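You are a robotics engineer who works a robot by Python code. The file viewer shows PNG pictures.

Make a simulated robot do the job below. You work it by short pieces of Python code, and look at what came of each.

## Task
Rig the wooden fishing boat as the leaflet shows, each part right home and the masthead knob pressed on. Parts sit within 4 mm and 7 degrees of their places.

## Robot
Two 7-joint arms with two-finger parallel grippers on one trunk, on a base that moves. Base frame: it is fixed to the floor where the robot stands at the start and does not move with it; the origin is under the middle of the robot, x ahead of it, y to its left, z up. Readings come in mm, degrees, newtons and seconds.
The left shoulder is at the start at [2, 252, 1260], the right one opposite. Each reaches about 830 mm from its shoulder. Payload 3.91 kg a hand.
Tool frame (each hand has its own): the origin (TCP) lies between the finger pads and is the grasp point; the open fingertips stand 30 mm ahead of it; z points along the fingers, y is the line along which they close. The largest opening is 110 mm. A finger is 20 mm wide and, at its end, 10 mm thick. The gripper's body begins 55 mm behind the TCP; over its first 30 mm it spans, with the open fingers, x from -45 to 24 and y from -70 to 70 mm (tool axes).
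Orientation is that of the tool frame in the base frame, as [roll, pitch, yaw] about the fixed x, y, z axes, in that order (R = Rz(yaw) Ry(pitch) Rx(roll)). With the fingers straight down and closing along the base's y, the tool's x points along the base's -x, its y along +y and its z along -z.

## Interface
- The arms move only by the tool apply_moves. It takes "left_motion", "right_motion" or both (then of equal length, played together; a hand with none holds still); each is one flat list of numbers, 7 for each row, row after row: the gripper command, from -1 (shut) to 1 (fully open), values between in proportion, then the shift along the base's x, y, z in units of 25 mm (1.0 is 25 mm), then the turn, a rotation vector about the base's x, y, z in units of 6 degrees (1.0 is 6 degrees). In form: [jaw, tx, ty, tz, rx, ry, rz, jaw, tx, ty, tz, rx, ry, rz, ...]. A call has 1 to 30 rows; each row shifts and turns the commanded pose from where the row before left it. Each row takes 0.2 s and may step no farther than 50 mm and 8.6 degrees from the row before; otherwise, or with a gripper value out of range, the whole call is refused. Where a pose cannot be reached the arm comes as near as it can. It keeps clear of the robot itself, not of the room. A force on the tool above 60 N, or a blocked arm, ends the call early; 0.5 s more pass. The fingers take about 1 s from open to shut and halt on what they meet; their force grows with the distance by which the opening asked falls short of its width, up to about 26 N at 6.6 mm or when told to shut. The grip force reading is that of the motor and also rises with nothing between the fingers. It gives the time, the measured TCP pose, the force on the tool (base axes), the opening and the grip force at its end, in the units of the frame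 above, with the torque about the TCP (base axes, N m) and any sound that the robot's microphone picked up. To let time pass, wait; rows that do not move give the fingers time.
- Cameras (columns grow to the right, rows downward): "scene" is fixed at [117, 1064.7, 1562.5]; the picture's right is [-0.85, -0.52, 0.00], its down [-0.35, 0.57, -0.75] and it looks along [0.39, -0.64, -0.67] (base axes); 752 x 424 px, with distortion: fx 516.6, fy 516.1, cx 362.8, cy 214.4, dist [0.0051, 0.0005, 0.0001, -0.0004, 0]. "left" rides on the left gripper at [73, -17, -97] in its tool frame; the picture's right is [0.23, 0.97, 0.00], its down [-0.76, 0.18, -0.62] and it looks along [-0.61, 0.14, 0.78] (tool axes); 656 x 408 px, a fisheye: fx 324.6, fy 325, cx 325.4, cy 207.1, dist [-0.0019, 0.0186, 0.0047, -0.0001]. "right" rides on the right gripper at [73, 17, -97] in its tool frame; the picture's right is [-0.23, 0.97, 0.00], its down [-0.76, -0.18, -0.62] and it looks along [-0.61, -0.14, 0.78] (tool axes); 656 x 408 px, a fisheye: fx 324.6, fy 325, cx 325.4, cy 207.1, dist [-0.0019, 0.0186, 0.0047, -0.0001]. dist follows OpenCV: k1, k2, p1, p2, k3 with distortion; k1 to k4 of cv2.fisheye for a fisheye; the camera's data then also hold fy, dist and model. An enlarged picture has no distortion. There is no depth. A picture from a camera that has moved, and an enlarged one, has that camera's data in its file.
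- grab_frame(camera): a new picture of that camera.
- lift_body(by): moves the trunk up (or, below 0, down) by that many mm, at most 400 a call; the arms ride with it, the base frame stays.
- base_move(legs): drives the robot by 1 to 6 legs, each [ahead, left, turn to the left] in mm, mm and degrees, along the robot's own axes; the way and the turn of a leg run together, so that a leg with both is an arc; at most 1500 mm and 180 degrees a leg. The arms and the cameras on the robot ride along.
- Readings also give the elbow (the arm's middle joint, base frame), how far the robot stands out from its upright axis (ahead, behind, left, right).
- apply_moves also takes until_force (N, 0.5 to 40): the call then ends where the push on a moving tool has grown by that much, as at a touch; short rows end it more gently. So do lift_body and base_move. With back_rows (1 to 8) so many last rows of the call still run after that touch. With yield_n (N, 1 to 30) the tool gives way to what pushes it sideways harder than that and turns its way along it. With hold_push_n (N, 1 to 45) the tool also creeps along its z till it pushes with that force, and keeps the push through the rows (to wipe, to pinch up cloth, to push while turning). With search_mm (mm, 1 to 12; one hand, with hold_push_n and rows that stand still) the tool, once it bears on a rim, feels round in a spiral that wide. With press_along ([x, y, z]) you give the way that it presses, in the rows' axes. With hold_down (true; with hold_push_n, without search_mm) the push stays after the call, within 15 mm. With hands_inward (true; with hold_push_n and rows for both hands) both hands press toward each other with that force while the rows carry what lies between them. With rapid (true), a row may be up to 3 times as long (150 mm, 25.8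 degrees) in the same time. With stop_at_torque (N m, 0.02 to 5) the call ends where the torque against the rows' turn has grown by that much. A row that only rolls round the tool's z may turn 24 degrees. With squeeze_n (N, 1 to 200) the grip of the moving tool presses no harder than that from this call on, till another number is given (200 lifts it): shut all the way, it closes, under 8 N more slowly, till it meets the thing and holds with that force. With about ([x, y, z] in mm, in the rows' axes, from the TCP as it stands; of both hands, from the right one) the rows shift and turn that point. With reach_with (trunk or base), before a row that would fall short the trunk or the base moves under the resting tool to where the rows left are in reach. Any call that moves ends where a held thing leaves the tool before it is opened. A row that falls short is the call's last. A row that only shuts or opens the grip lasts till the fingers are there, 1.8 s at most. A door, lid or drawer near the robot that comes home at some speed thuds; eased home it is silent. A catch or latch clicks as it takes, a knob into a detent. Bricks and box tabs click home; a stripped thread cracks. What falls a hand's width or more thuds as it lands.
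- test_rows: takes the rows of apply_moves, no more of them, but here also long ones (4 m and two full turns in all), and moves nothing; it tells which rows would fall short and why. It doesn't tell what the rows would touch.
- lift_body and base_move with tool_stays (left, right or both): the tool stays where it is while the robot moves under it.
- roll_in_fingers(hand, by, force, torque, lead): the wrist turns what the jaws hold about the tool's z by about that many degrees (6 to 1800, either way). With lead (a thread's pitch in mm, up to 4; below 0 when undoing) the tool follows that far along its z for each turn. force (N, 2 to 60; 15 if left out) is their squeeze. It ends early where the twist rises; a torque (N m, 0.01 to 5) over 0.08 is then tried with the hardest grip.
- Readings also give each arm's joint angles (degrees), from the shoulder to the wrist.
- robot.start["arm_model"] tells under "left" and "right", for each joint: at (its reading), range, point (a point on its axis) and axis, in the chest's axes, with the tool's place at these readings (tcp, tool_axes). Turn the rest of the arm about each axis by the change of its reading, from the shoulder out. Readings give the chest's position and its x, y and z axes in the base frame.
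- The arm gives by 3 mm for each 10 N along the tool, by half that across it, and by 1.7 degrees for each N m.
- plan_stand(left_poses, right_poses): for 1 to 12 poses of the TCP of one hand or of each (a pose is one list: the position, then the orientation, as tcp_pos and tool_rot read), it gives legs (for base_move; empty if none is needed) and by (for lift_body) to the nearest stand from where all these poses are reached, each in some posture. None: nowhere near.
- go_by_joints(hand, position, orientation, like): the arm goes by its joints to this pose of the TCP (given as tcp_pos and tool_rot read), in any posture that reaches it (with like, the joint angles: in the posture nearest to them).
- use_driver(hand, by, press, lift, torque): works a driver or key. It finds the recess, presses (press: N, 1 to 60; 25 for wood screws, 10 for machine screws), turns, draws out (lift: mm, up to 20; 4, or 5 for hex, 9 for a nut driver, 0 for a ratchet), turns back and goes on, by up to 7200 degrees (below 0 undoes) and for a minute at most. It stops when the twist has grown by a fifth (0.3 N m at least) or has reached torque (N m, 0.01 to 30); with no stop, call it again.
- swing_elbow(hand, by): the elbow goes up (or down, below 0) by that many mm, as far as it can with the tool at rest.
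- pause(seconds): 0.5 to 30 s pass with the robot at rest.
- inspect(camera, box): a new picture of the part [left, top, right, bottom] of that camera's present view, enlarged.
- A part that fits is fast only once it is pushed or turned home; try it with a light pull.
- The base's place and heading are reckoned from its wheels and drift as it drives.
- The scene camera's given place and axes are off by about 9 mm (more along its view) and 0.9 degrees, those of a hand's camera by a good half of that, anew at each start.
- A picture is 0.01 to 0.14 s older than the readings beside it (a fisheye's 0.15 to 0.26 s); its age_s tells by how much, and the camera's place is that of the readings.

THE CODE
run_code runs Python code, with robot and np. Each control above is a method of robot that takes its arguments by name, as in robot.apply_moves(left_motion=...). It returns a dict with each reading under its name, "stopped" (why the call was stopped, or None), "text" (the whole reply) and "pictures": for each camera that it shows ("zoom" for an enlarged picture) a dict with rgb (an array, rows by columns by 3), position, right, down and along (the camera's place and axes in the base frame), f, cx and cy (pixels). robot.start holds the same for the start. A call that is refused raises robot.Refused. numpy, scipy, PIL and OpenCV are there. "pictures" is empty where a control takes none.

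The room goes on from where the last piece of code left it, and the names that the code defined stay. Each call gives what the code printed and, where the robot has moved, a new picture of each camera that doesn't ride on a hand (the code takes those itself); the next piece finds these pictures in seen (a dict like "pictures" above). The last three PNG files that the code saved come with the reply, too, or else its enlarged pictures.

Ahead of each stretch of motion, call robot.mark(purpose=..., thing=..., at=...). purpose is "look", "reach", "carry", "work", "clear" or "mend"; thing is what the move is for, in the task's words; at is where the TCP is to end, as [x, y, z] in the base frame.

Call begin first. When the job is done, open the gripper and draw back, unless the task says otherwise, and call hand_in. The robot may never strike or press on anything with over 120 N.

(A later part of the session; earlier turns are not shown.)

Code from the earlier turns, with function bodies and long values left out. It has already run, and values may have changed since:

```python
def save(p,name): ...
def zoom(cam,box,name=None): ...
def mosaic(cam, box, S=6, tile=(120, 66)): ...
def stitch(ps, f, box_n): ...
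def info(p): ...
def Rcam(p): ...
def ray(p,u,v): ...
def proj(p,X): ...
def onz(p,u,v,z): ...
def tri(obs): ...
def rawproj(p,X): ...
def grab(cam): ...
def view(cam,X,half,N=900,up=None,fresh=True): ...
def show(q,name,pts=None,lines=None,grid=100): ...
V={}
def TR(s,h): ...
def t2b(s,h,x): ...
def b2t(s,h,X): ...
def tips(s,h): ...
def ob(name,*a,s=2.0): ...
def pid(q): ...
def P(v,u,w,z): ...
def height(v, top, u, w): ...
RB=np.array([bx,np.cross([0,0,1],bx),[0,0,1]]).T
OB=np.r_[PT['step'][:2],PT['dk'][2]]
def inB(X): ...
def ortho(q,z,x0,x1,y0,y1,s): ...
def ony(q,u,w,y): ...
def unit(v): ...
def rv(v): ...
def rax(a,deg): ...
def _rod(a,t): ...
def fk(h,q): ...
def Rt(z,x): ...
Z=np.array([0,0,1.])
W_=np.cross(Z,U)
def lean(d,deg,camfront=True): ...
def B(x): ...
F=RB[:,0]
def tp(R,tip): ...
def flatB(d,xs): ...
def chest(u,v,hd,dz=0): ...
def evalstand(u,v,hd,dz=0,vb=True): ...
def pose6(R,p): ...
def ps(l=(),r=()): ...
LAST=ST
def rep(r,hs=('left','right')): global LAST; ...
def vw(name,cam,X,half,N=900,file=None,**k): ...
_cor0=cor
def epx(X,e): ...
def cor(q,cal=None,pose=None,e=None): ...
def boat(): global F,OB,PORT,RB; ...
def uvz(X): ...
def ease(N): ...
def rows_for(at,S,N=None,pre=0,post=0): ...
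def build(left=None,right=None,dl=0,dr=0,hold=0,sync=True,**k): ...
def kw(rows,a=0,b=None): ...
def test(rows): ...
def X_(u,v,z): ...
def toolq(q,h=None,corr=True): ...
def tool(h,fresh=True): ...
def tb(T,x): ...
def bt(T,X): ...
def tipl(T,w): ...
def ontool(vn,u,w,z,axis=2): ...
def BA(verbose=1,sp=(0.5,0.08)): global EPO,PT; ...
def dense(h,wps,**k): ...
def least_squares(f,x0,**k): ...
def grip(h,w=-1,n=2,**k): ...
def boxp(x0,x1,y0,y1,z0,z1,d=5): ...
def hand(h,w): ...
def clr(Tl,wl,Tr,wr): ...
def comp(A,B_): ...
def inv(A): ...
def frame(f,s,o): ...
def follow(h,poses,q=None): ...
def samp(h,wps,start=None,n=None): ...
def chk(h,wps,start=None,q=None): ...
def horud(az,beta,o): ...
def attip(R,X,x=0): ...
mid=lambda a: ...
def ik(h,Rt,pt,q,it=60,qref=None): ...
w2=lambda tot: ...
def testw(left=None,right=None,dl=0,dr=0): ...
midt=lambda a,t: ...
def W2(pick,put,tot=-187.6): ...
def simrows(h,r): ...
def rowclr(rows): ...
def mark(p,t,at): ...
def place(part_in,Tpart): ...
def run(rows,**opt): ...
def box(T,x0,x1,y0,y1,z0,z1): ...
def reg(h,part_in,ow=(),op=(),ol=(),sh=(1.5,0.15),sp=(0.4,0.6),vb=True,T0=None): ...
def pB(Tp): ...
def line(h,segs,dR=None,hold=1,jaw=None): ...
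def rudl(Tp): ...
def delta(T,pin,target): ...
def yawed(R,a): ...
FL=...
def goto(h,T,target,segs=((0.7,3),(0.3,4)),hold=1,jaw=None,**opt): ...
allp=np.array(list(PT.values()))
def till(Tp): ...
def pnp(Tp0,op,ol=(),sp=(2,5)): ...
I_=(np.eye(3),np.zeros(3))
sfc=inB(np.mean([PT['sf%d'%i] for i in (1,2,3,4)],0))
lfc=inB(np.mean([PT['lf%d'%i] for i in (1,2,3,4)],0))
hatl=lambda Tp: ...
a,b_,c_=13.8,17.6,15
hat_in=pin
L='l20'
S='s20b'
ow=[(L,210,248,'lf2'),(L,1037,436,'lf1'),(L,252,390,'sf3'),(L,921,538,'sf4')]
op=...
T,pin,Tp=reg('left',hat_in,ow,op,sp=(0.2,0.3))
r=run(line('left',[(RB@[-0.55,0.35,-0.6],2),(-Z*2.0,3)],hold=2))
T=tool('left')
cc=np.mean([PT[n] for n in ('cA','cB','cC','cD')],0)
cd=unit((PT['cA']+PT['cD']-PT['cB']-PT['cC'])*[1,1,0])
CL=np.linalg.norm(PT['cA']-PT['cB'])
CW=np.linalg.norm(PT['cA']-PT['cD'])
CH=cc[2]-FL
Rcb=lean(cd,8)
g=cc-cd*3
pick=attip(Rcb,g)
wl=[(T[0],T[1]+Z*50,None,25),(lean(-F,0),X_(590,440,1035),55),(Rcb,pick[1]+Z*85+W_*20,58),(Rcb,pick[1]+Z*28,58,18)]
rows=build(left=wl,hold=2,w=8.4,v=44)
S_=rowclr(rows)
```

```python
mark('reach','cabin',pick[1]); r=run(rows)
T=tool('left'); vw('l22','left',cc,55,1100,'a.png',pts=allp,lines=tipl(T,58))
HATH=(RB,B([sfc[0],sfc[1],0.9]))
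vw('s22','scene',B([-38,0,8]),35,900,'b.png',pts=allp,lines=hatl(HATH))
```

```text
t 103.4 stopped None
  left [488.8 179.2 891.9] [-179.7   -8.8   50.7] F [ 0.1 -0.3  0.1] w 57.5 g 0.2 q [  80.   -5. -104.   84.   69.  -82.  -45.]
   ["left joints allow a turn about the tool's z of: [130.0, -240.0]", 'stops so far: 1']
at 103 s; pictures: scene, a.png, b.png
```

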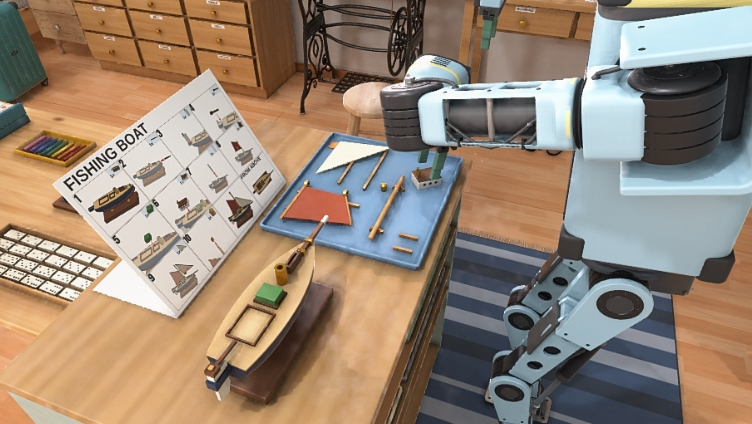

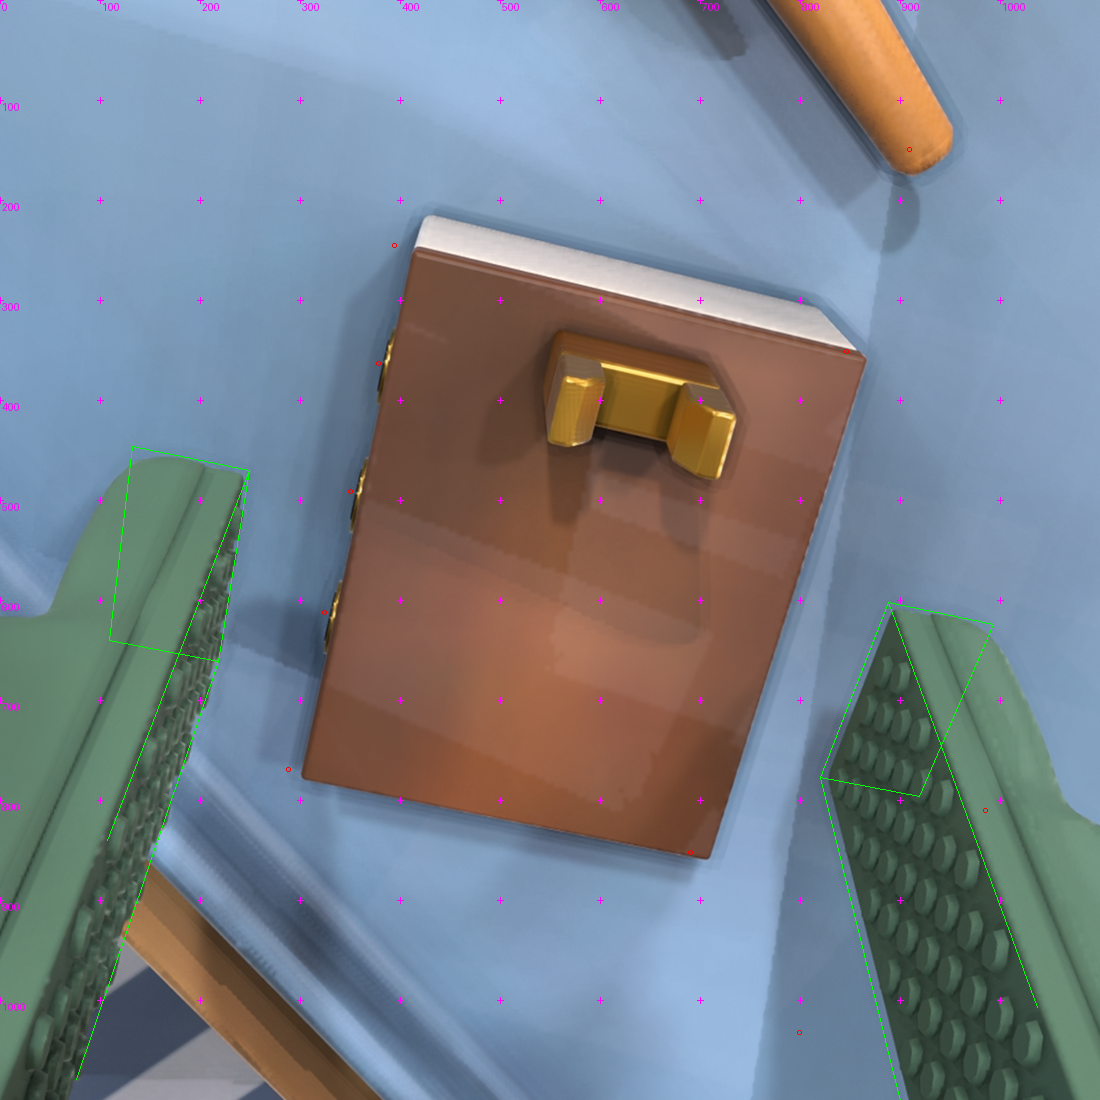

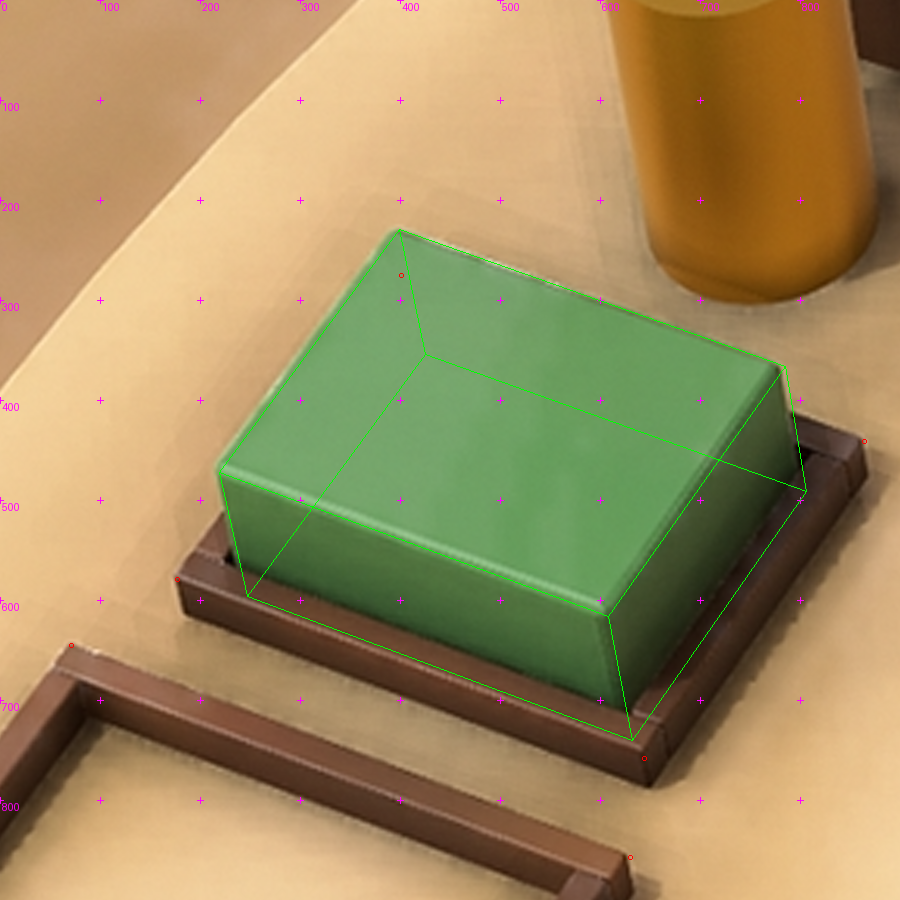

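```python
L='l22'
T,_,_=reg('left',I_,[(L,412,253,'cD'),(L,867,359,'cA'),(L,710,860,'cB'),(L,301,778,'cC')])
r=goto('left',T,pick,segs=((0.8,3),(0.2,2)),hold=0)
grip('left',n=3)
T=tool('left'); vw('l23','left',tb(T,[0,0,22]),45,1100,'a.png',pts=allp,lines=tipl(T,LAST['left_gripper_width']))
vw('s23','scene',cc,50,900,'b.png',pts=allp)
```

```text
hand corr [-1.26  1.13 -1.08 -0.    0.02 -0.01] in-hand corr [0. 0. 0. 0. 0. 0.] other [0. 0. 0.] 
res px [0, -1, -1, -1, -3, 1, 3, 1]
t 104.9 stopped None
  left [489.6 175.7 866. ] [-180.    -8.    50.2] F [ 0.6 -0.1 -1.1] w 57.5 g 0.0 q [  78.   -6. -106.   81.   67.  -80.  -47.]
   ["left joints allow a turn about the tool's z of: [130.0, -240.0]", 'stops so far: 1']
t 105.8 stopped None
  left [489.8 175.6 866.3] [-179.9   -7.7   50.2] F [ 0.2 -0.8  0.1] w 43.2 g 26.2 q [  78.   -6. -106.   81.   67.  -80.  -47.]
   ["left joints allow a turn about the tool's z of: [130.0, -240.0]", 'stops so far: 1']
at 106 s; pictures: scene, a.png, b.png
```

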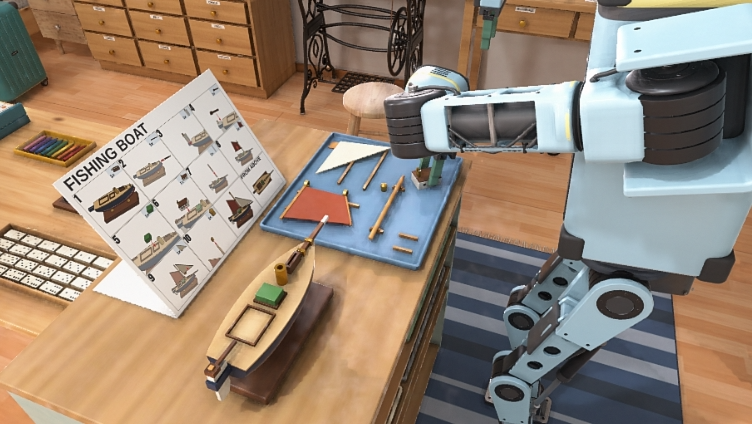

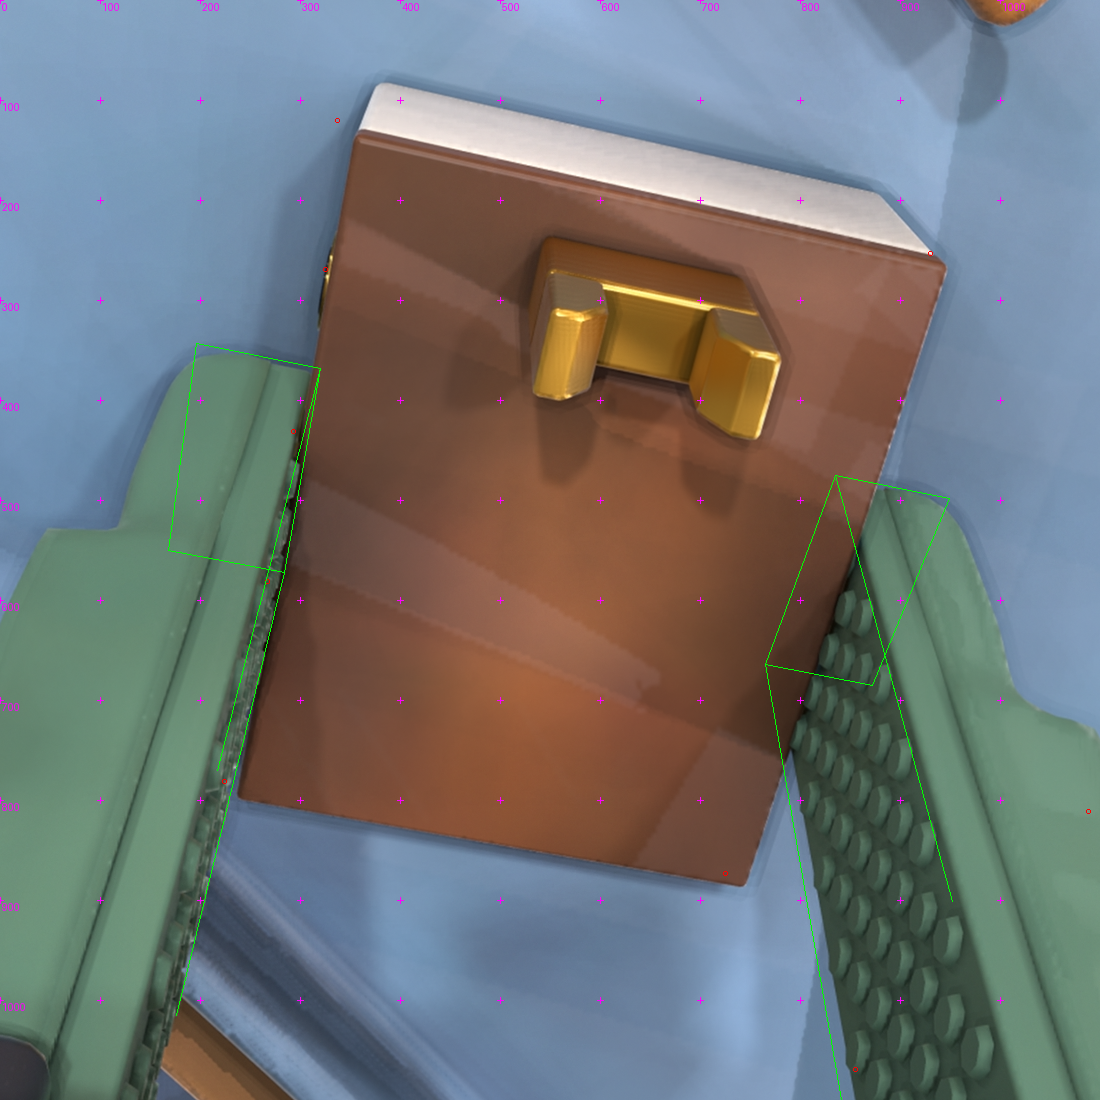

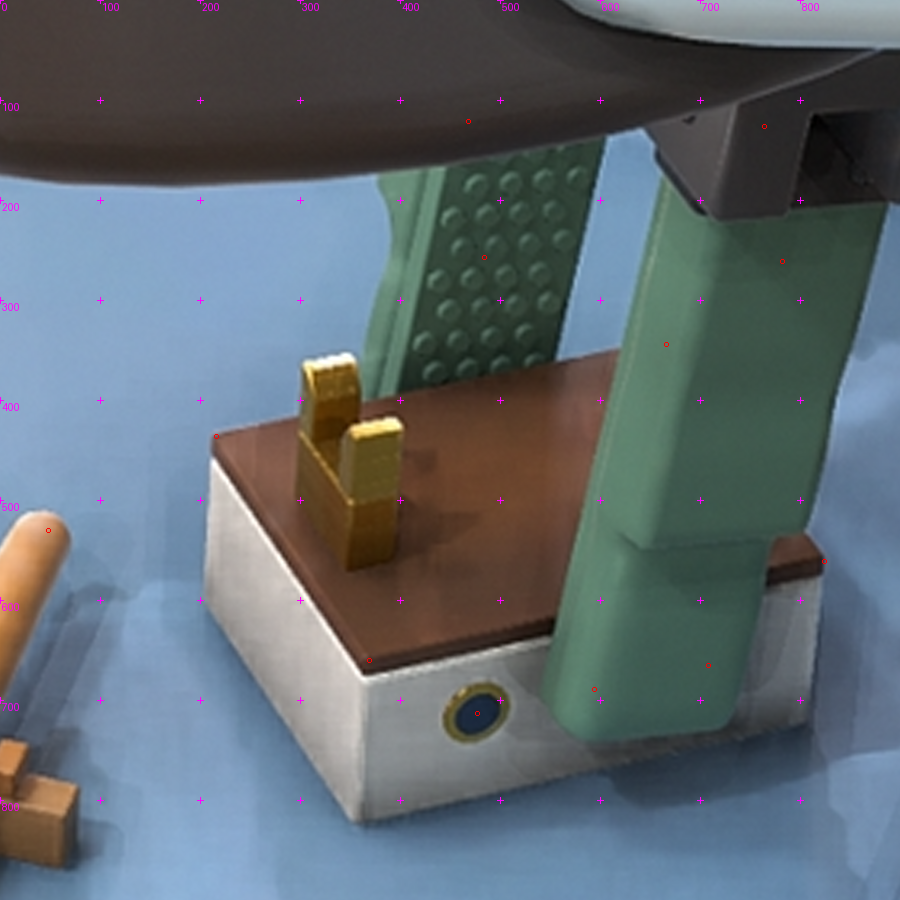

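```python
L='l23'
T,_,_=reg('left',I_,[(L,354,140,'cD'),(L,947,268,'cA'),(L,746,887,'cB'),(L,238,797,'cC')])
CAB0=frame(-cd,Z,np.r_[cc[:2],FL]); cab_in=comp(inv(T),CAB0)
# crutch, in the cabin's frame
qq=dict(_cor0(V[L],None,{})); qq['position']=qq['position']+T[1]-toolq(V[L],corr=False)[1]
for n,a1,a2 in [('prong1 top',(557,314),(352,424)),('prong1 top f',(533,395),(402,417)),('prong2 top',(779,357),(302,358)),('prong2 top f',(757,438),(353,352)),('base',(545,237),(345,571)),('base top',(550,271),(349,502))]:
    print(n,bt(CAB0,tri([(qq,*a1),(cor(V['s23']),*a2)])[0]))
T=tool('left')
pre=place(cab_in,(RB,B([lfc[0],lfc[1],11.5])))
wl=[(T[0],T[1]+Z*50,None,28),(pre[0],X_(585,470,1025)),(pre[0],pre[1]+Z*45),(pre[0],pre[1],None,16)]
rows=build(left=wl,hold=2,w=8.4,v=44); test(rows); S_=rowclr(rows)
print([np.round(inB(comp(l[:2],cab_in)[1])).tolist() for l in S_['left']])
```

```text
hand corr [-0.64  1.52 -0.61 -0.   -0.02 -0.12] in-hand corr [0. 0. 0. 0. 0. 0.] other [0. 0. 0.] 
res px [0, -2, 1, 1, -5, 1, 2, 0]
prong1 top [-24.66  -7.24  44.64]
prong1 top f [-19.05  -7.54  44.42]
prong2 top [-24.67   6.74  43.88]
prong2 top f [-18.69   7.01  43.05]
base [-24.18  -7.36  24.54]
base top [-24.33  -7.31  34.01]
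22 rows: every row is in reach
hand clearance [180, 184, 205, 236, 274, 315, 358, 402, 447, 493, 539, 583, 623, 664, 703, 731, 746, 750, 749, 749, 749, 749]
[[465.0, -107.0, -85.0], [460.0, -106.0, -61.0], [437.0, -103.0, -42.0], [405.0, -99.0, -27.0], [364.0, -93.0, -16.0], [322.0, -88.0, -4.0], [281.0, -82.0, 7.0], [239.0, -76.0, 19.0], [198.0, -71.0, 30.0], [156.0, -65.0, 42.0], [115.0, -59.0, 52.0], [74.0, -51.0, 59.0], [33.0, -41.0, 62.0], [-8.0, -28.0, 61.0], [-47.0, -16.0, 58.0], [-75.0, -7.0, 52.0], [-92.0, -1.0, 42.0], [-96.0, -0.0, 27.0], [-96.0, -0.0, 15.0], [-96.0, -0.0, 11.0], [-96.0, -0.0, 11.0], [-96.0, -0.0, 11.0]]
at 106 s; pictures: scene
```

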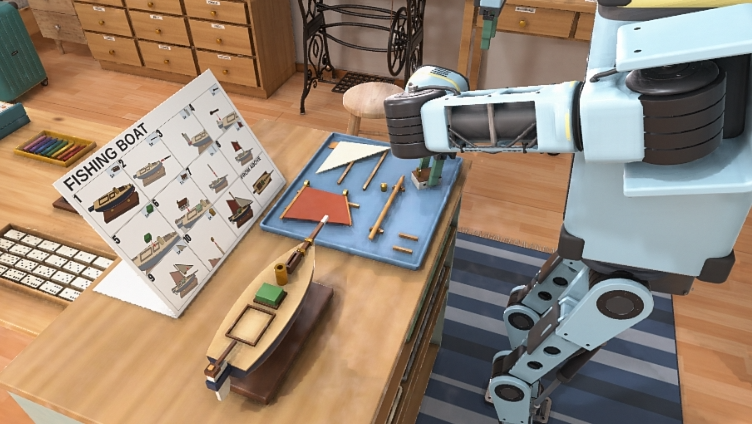

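```python
mark('carry','cabin',pre[1]); r=run(rows)
T=tool('left'); Tp=comp(T,cab_in); pB(Tp)
cabl=lambda Tp: box(Tp,-CL/2,CL/2,-CW/2,CW/2,0,CH)
vw('l24','left',B([-100,0,15]),55,1100,'a.png',pts=allp,lines=cabl(Tp))
vw('s24','scene',B([-105,0,15]),55,1000,'b.png',pts=allp,lines=cabl(Tp))
```

```text
t 110.9 stopped None
  left [511.9 743.7 971.6] [180.   -7.5  98.8] F [ 0.3  0.  -1.5] w 43.2 g 25.5 q [ 90.  62. -98.  84.  81. -79. -67.]
   ["left joints allow a turn about the tool's z of: [100.0, -240.0]", 'stops so far: 1']
part in boat: pos [-95.26  -1.35  10.44] rot [ 0.29 -0.18 -0.03]
at 111 s; pictures: scene, a.png, b.png
```

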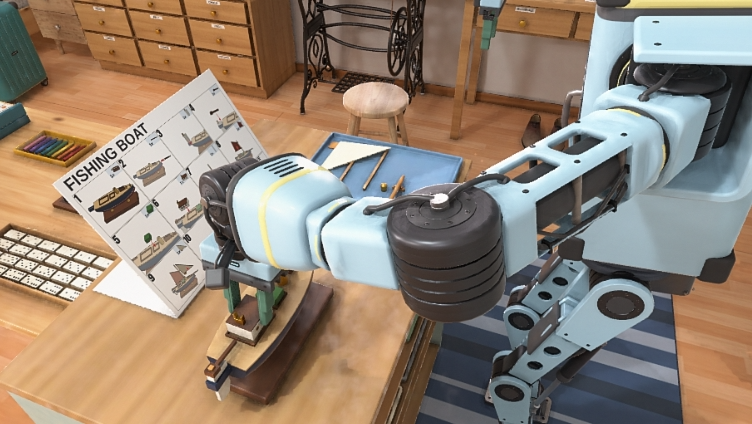

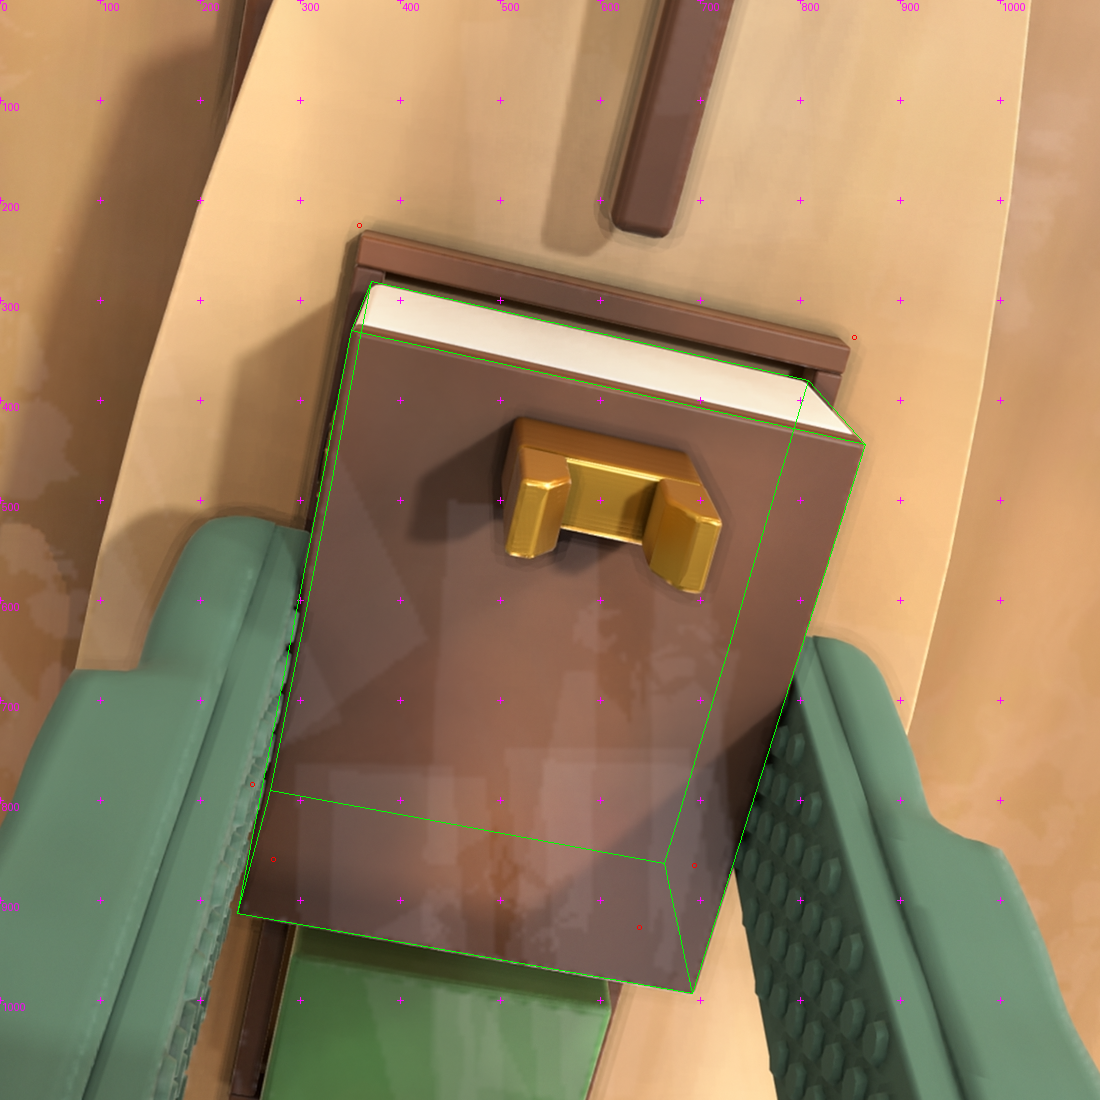

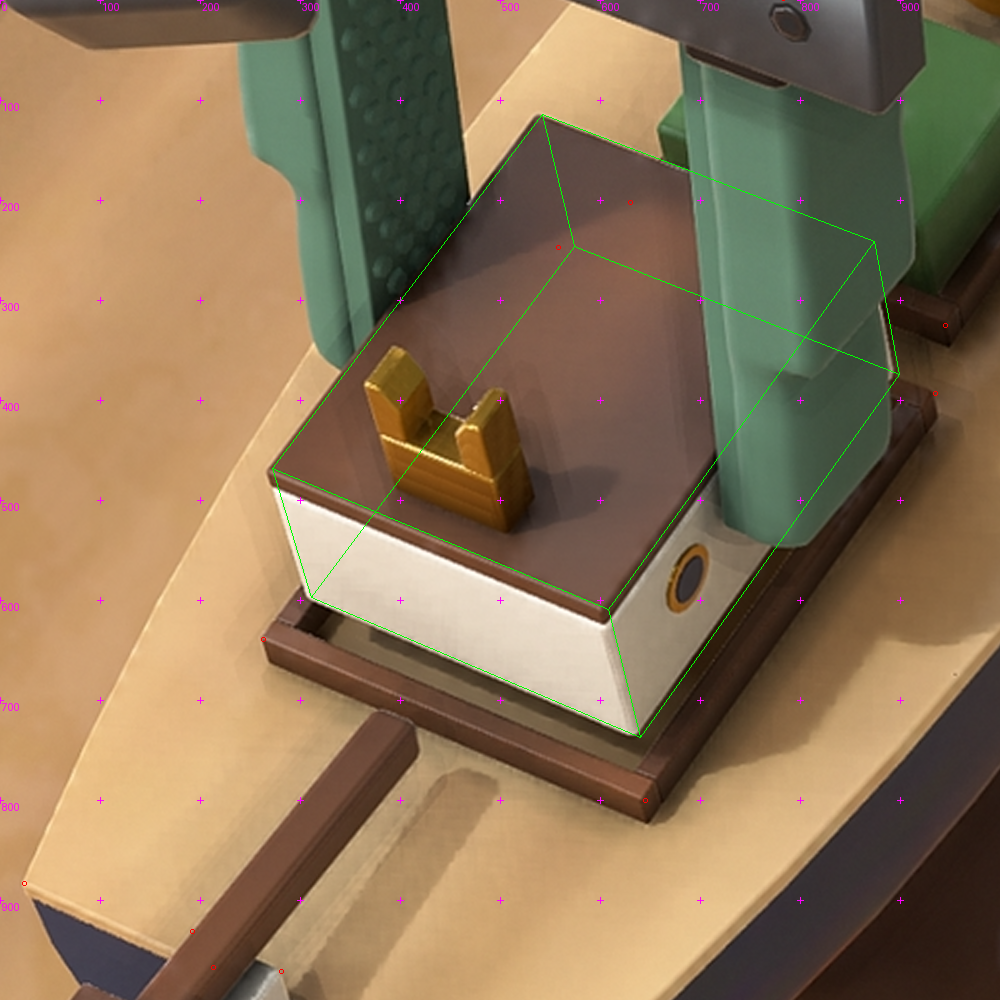

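```python
L='l24';S='s24'; a,b_,c_=CL/2,CW/2,CH
ow=[(L,360,236,'lf3'),(L,850,347,'lf4'),(L,611,1008,tb(HATH,[-13.8,17.6,15])),(L,293,955,tb(HATH,[-13.8,-17.6,15]))]
op=[(L,352,333,[-a,-b_,c_]),(L,866,446,[-a,b_,c_]),(L,693,993,[a,b_,c_]),(L,238,913,[a,-b_,c_]),(L,372,282,[-a,-b_,0]),(L,808,381,[-a,b_,0]),(S,268,470,[-a,b_,c_]),(S,606,610,[-a,-b_,c_]),(S,540,113,[a,b_,c_]),(S,308,598,[-a,b_,0]),(S,637,737,[-a,-b_,0])]
T,pin,Tp=reg('left',cab_in,ow,op,sp=(0.3,0.3)); pB(Tp); cab_in=pin
qq=dict(_cor0(V[L],None,{})); qq['position']=qq['position']+T[1]-toolq(V[L],corr=False)[1]
tt=tri([(qq,641,233),(cor(V[S]),396,716)]); print('tiller tip top',inB(tt[0]),tt[1],'level would be',11.9+7.15)
d,w=delta(T,pin,(RB,B([lfc[0],lfc[1],6.3]))); print(RB.T@d,w)
mark('carry','cabin',place(pin,(RB,B([lfc[0],lfc[1],0.9])))[1])
r=run(line('left',[(d,3),(-Z*3.3,4),(-Z*2.7,4)],dR=w,hold=2),until_force=5)
CABH=(RB,B([lfc[0],lfc[1],0.9]))
vw('s25','scene',B([-105,0,12]),50,900,'b.png',pts=allp,lines=cabl(CABH))
```

```text
hand corr [-0.51  0.95  1.1   0.06 -0.02 -0.05] in-hand corr [ 0.1   0.02 -0.04 -0.03  0.06  0.05] other [0. 0. 0.] 
res px [1, -1, 2, -1, -2, 0, 0, -1, 0, -1, -1, 0, 0, 1, 0, 2, 0, 1, 0, 0, 1, -1, -1, 0, -1, 2, -1, 0, -1, 2]
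part in boat: pos [-96.22  -1.66  11.51] rot [ 0.28 -0.07 -0.03]
tiller tip top [-134.75    0.1    14.9 ] [0.26, 0.26] level would be 19.05
[ 0.32  1.83 -5.21] [0.02 0.29 0.03]
t 113.2 stopped stopped in row 9 (left hand): the force on the tool changed by as much as was asked; the commanded pose now lies on the row's line, as far along as the tool got
  left [514.3 743.7 965.3] [179.9  -7.5  99. ] F [-1.2 -0.4 -0.7] w 43.2 g 25.9 q [ 89.  61. -98.  83.  81. -78. -67.]
   ["left joints allow a turn about the tool's z of: [100.0, -240.0]", 'stops so far: 1', "stopped in row 9 (left hand): the force on the tool changed by as much as was asked; the commanded pose now lies on the row's line, as far along as the tool got"]
at 113 s; pictures: scene, b.png
```

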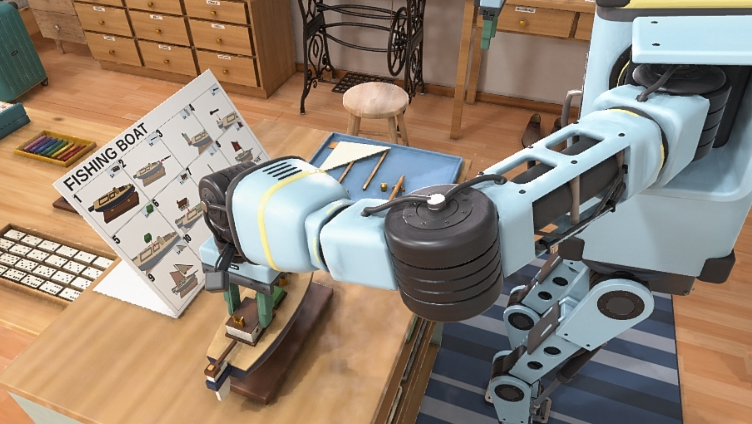

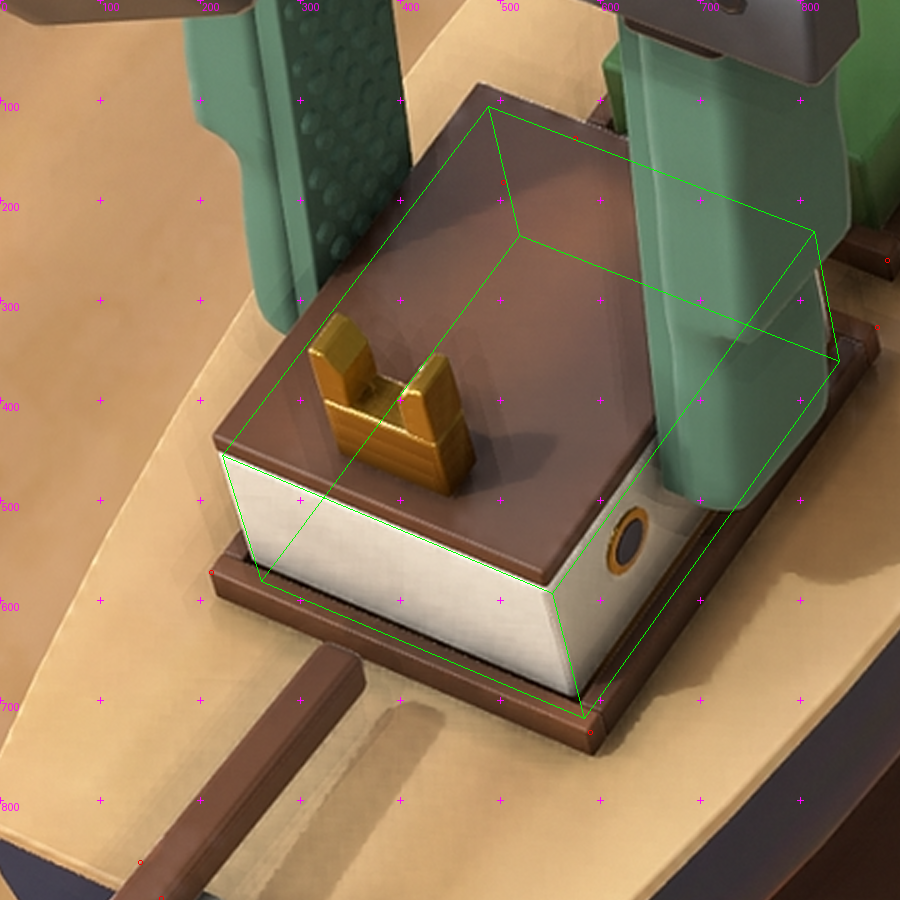

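```python
T=tool('left'); Tp=comp(T,cab_in); pB(Tp)
vw('l25','left',B([-120,0,8]),32,1200,'a.png',pts=allp,lines=cabl(Tp))
vw('s25b','scene',B([-120,0,8]),30,1000,'b.png',pts=allp)
```

```text
part in boat: pos [-95.8    0.68   5.44] rot [ 0.27 -0.15  0.07]
at 113 s; pictures: a.png, b.png
```

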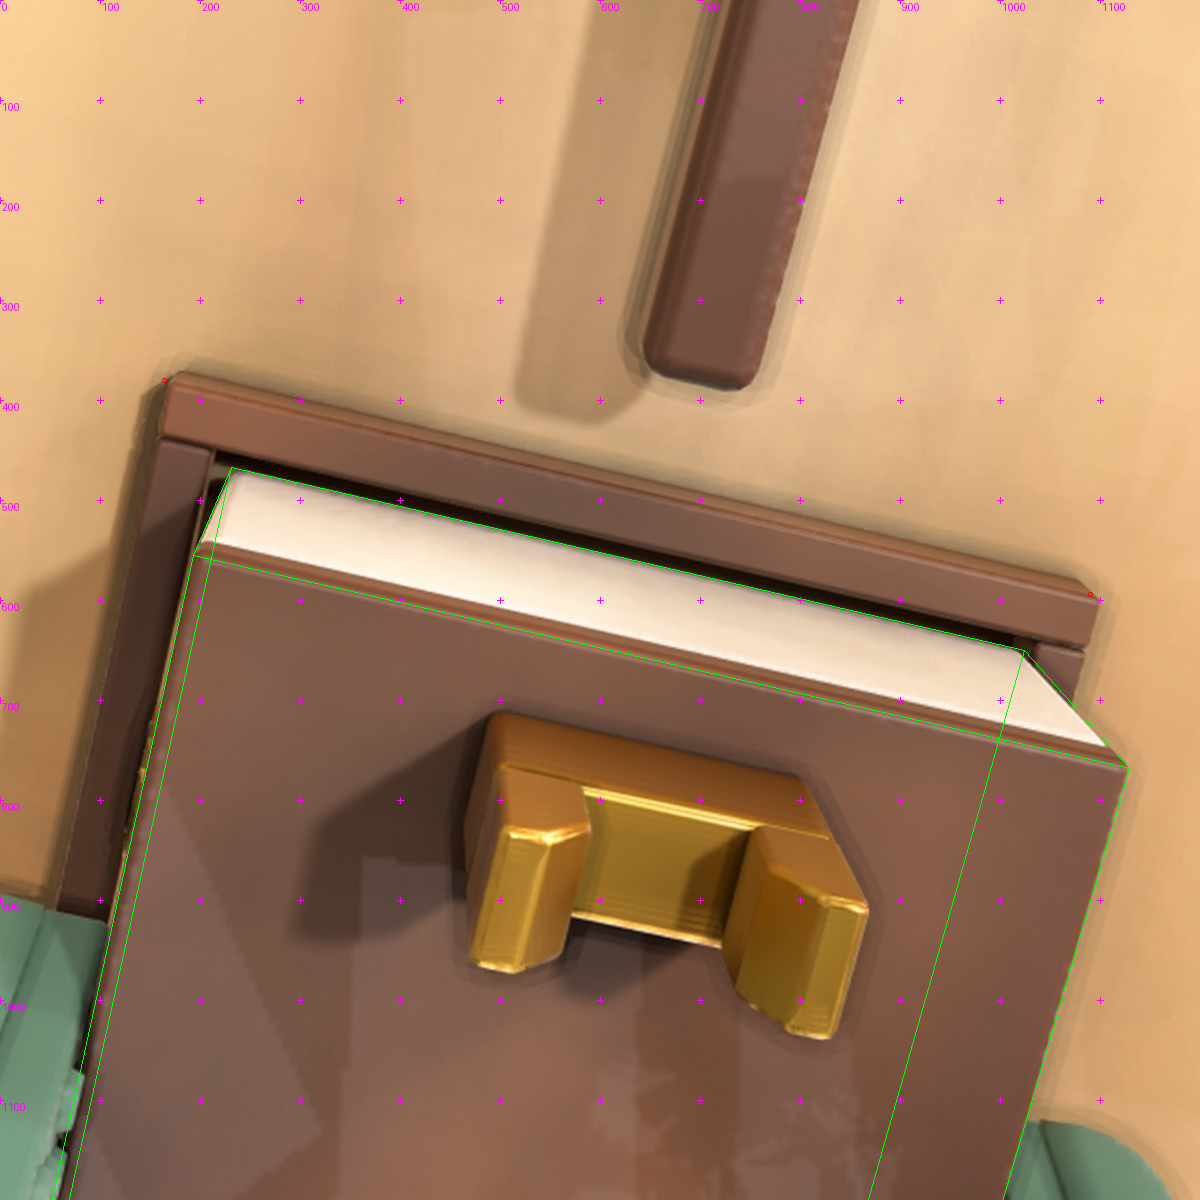

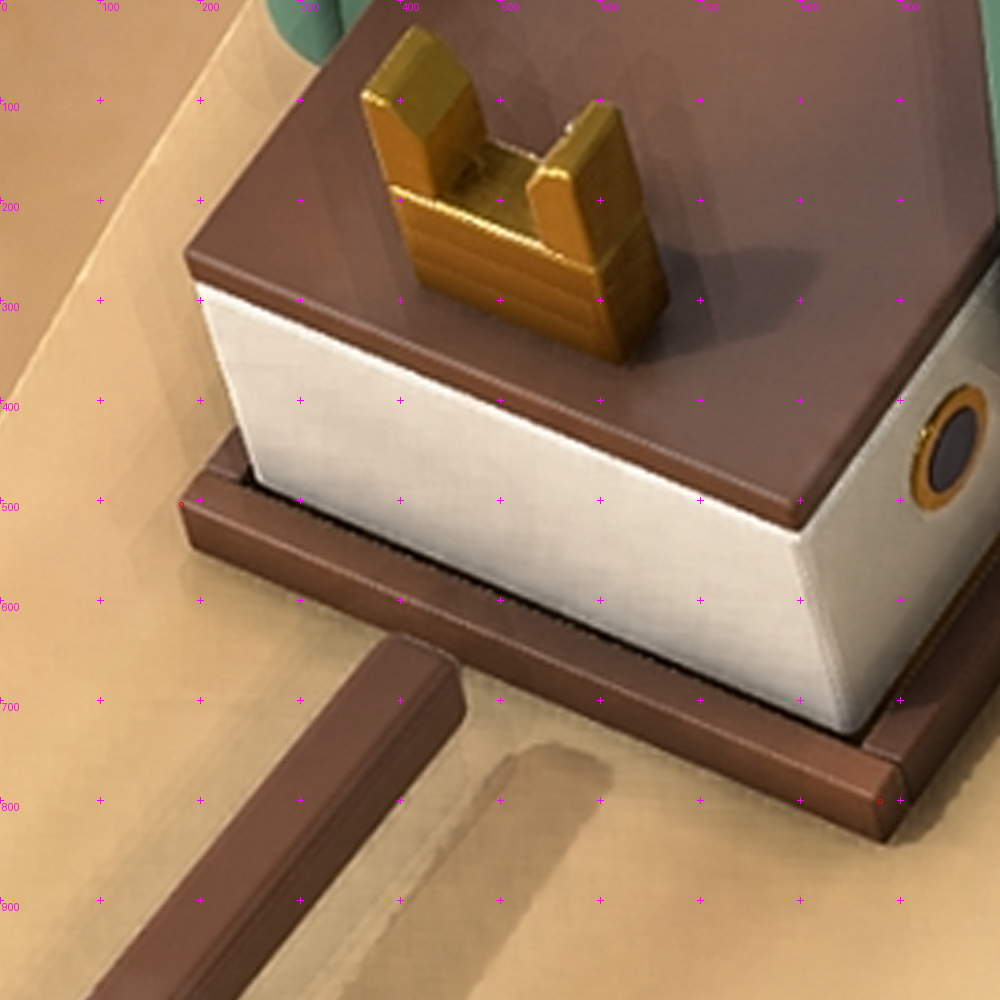

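```python
r=run(line('left',[(RB@[-0.45,-0.3,0],1),(-Z*4.6,7)],hold=2),until_force=4)
T=tool('left'); Tp=comp(T,cab_in); pB(Tp)
vw('l26','left',B([-120,0,8]),32,900,'a.png',pts=allp,lines=cabl(Tp))
vw('s26','scene',B([-105,0,12]),50,900,'b.png',pts=allp,lines=cabl(CABH))
```

```text
t 116.1 stopped None
  left [515.5 745.  965.5] [-179.6   -7.5   99. ] F [-1.8 -0.5 -1.1] w 43.2 g 26.3 q [ 89.  61. -98.  82.  81. -78. -68.]
   ["left joints allow a turn about the tool's z of: [100.0, -240.0]", 'stops so far: 1']
part in boat: pos [-97.15   0.74   4.24] rot [-0.27 -0.    0.03]
at 116 s; pictures: scene, a.png, b.png
```

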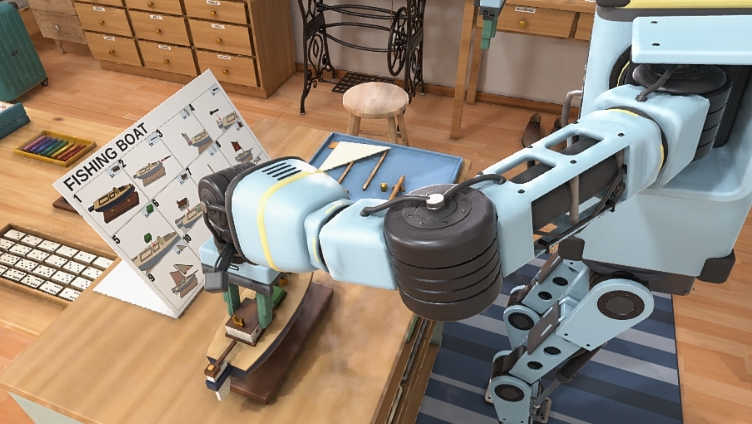

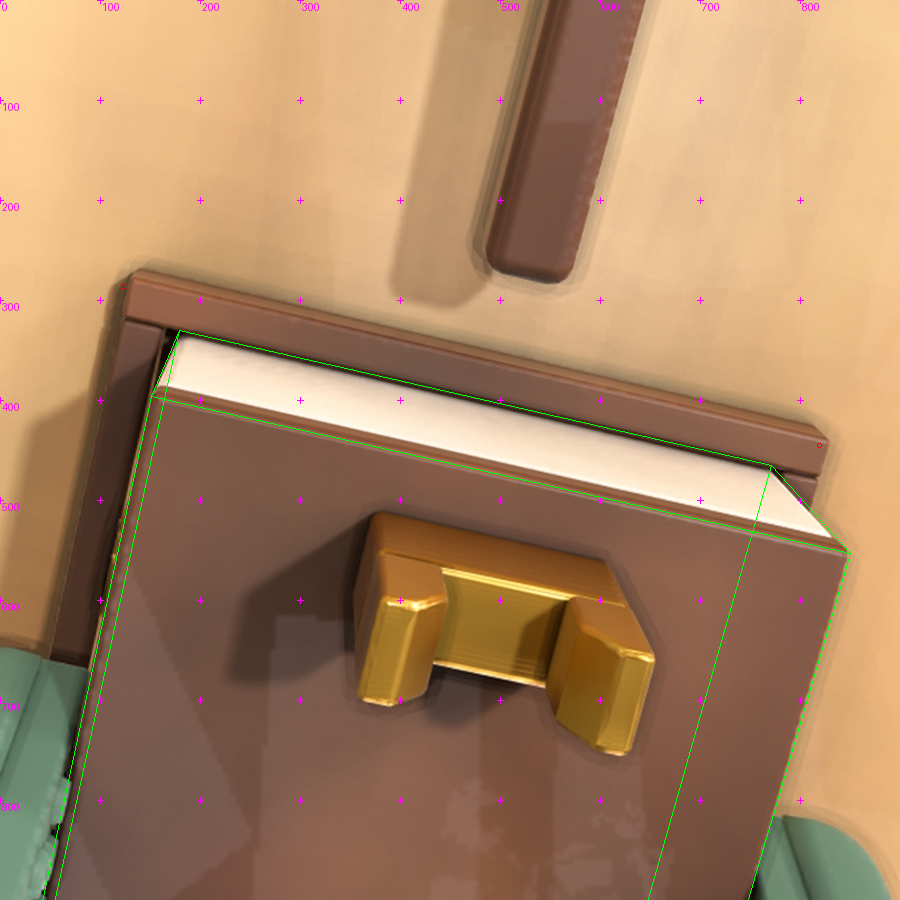

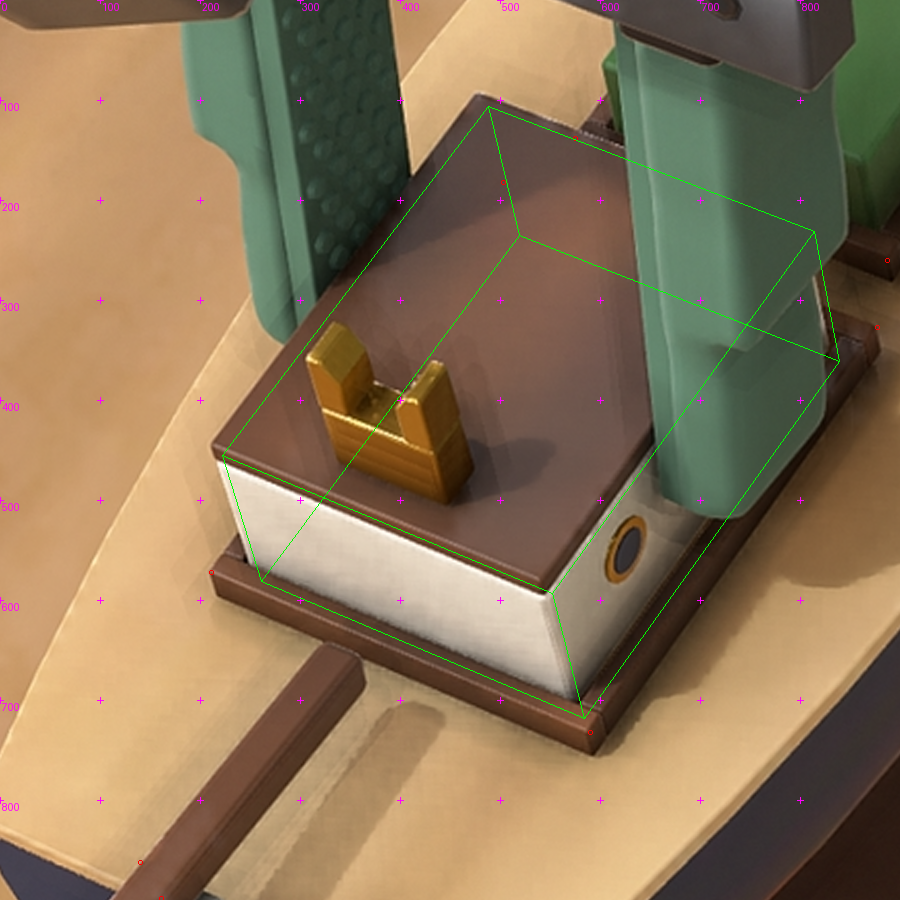

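```python
print(r['text'])
r=robot.pause(seconds=0.5); rep(r,('left',)); print(r['left_mean force'],r['chest position'])
T=tool('left'); Tp=comp(T,cab_in); pB(Tp)
vw('s27','scene',B([-105,0,12]),50,900,'b.png',pts=allp,lines=cabl(CABH))
```

```text
time: 116.1
left_tcp_pos: [515.5, 745.0, 965.5]
left_tool_rot: [-179.6, -7.5, 99.0]
left_ft_force: [-1.8, -0.5, -1.1]
left_mean force: [-0.17, 0.04, -0.24]
left_ft_torque: [-0.04, 0.07, 0.03]
left_gripper_width: 43.2
left_grasp_force: 26.3
left_joint angles: [89.0, 60.7, -97.5, 82.3, 81.0, -78.5, -67.8]
left_elbow: [218.7, 750.5, 1231.8]
right_tcp_pos: [510.6, -168.1, 1058.7]
right_tool_rot: [-179.9, 0.0, -169.1]
right_ft_force: [-0.2, 0.5, -0.2]
right_mean force: [-0.2, 0.24, -0.2]
right_ft_torque: [-0.03, 0.0, -0.03]
right_gripper_width: 69.1
right_grasp_force: 0.1
right_joint angles: [79.4, 88.5, -74.5, 124.3, 88.6, -88.8, 35.3]
right_elbow: [275.4, -368.9, 1256.4]
left joints allow a turn about the tool's z of: [100.0, -240.0]
trunk travel left (down, up): [-515.0, 0.0]
robot x, y, heading: [134.6, 193.4, 10.3]
stands out: [531.0, 280.0, 593.0, 651.0]
chest position: [113.2, 195.6, 1263.0]
chest axes: [[0.977, 0.1782, -0.1174], [-0.1794, 0.9838, 0.0], [0.1155, 0.0211, 0.9931]]
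stops so far: 1
t 116.6 stopped None
  left [515.6 745.  965.7] [-179.7   -7.5   98.8] F [-1.5  0.  -1.3] w 43.2 g 26.3 q [ 89.  61. -98.  82.  81. -79. -68.]
   ['stops so far: 1']
[-2.14, -1.05, -1.4] [113.1, 195.7, 1263.0]
part in boat: pos [-97.11   0.72   4.44] rot [-0.32 -0.01  0.03]
at 117 s; pictures: scene, b.png
```

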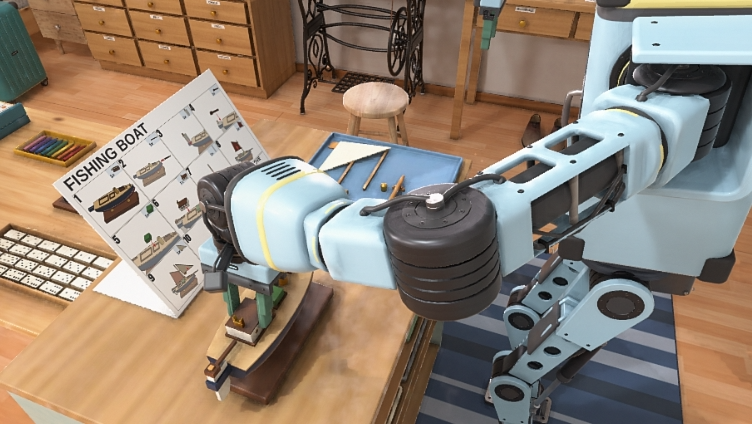

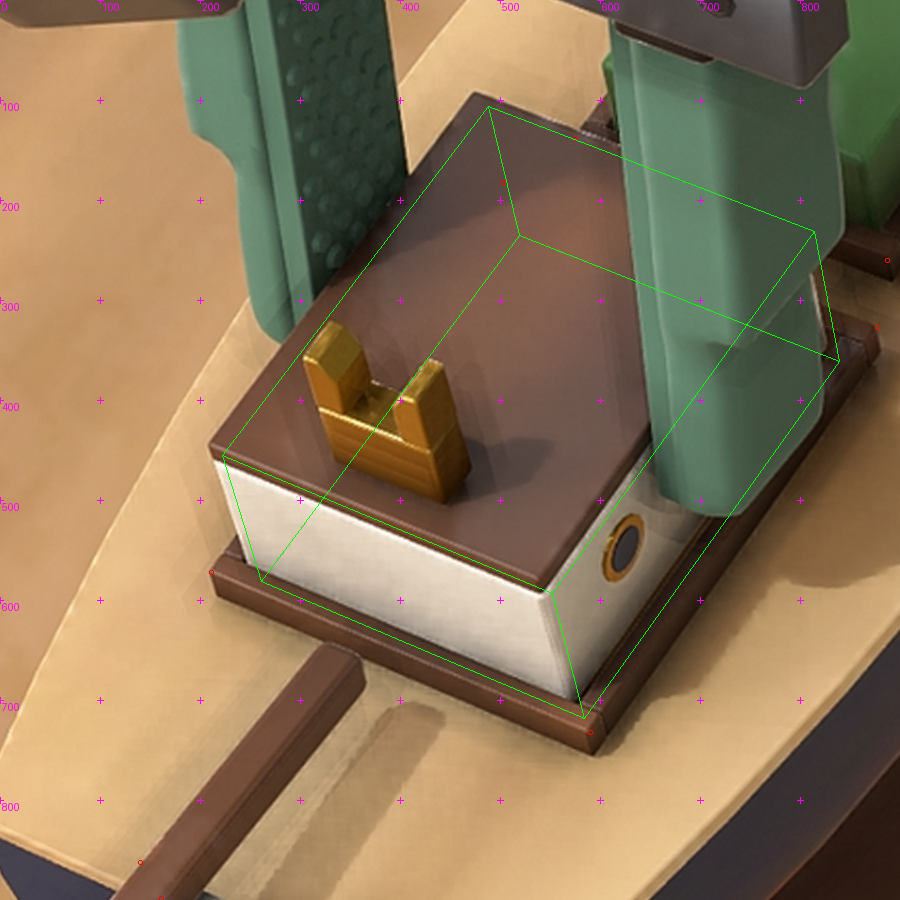

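```python
mark('work','cabin',T[1]-Z*3.4)
rows=line('left',[(RB@[0.2,-0.6,-1.0],2)],hold=5)
r=run(rows,hold_push_n=4,press_along=[0,0,-1],yield_n=1.5)
T=tool('left'); Tp=comp(T,cab_in); pB(Tp); print(r.get('left_mean force'))
vw('s28','scene',B([-105,0,12]),50,900,'b.png',pts=allp,lines=cabl(CABH))
```

```text
t 118.2 stopped None
  left [512.9 743.6 961.1] [-179.9   -8.2   98.8] F [-0.7 -1.9  2.4] w 43.2 g 26.1 q [ 89.  61. -98.  83.  80. -78. -67.]
   ["left joints allow a turn about the tool's z of: [100.0, -240.0]", 'stops so far: 1']
part in boat: pos [-96.43   1.31   0.72] rot [0.03 0.56 0.08]
[-1.57, -0.34, 3.99]
at 118 s; pictures: scene, b.png
```

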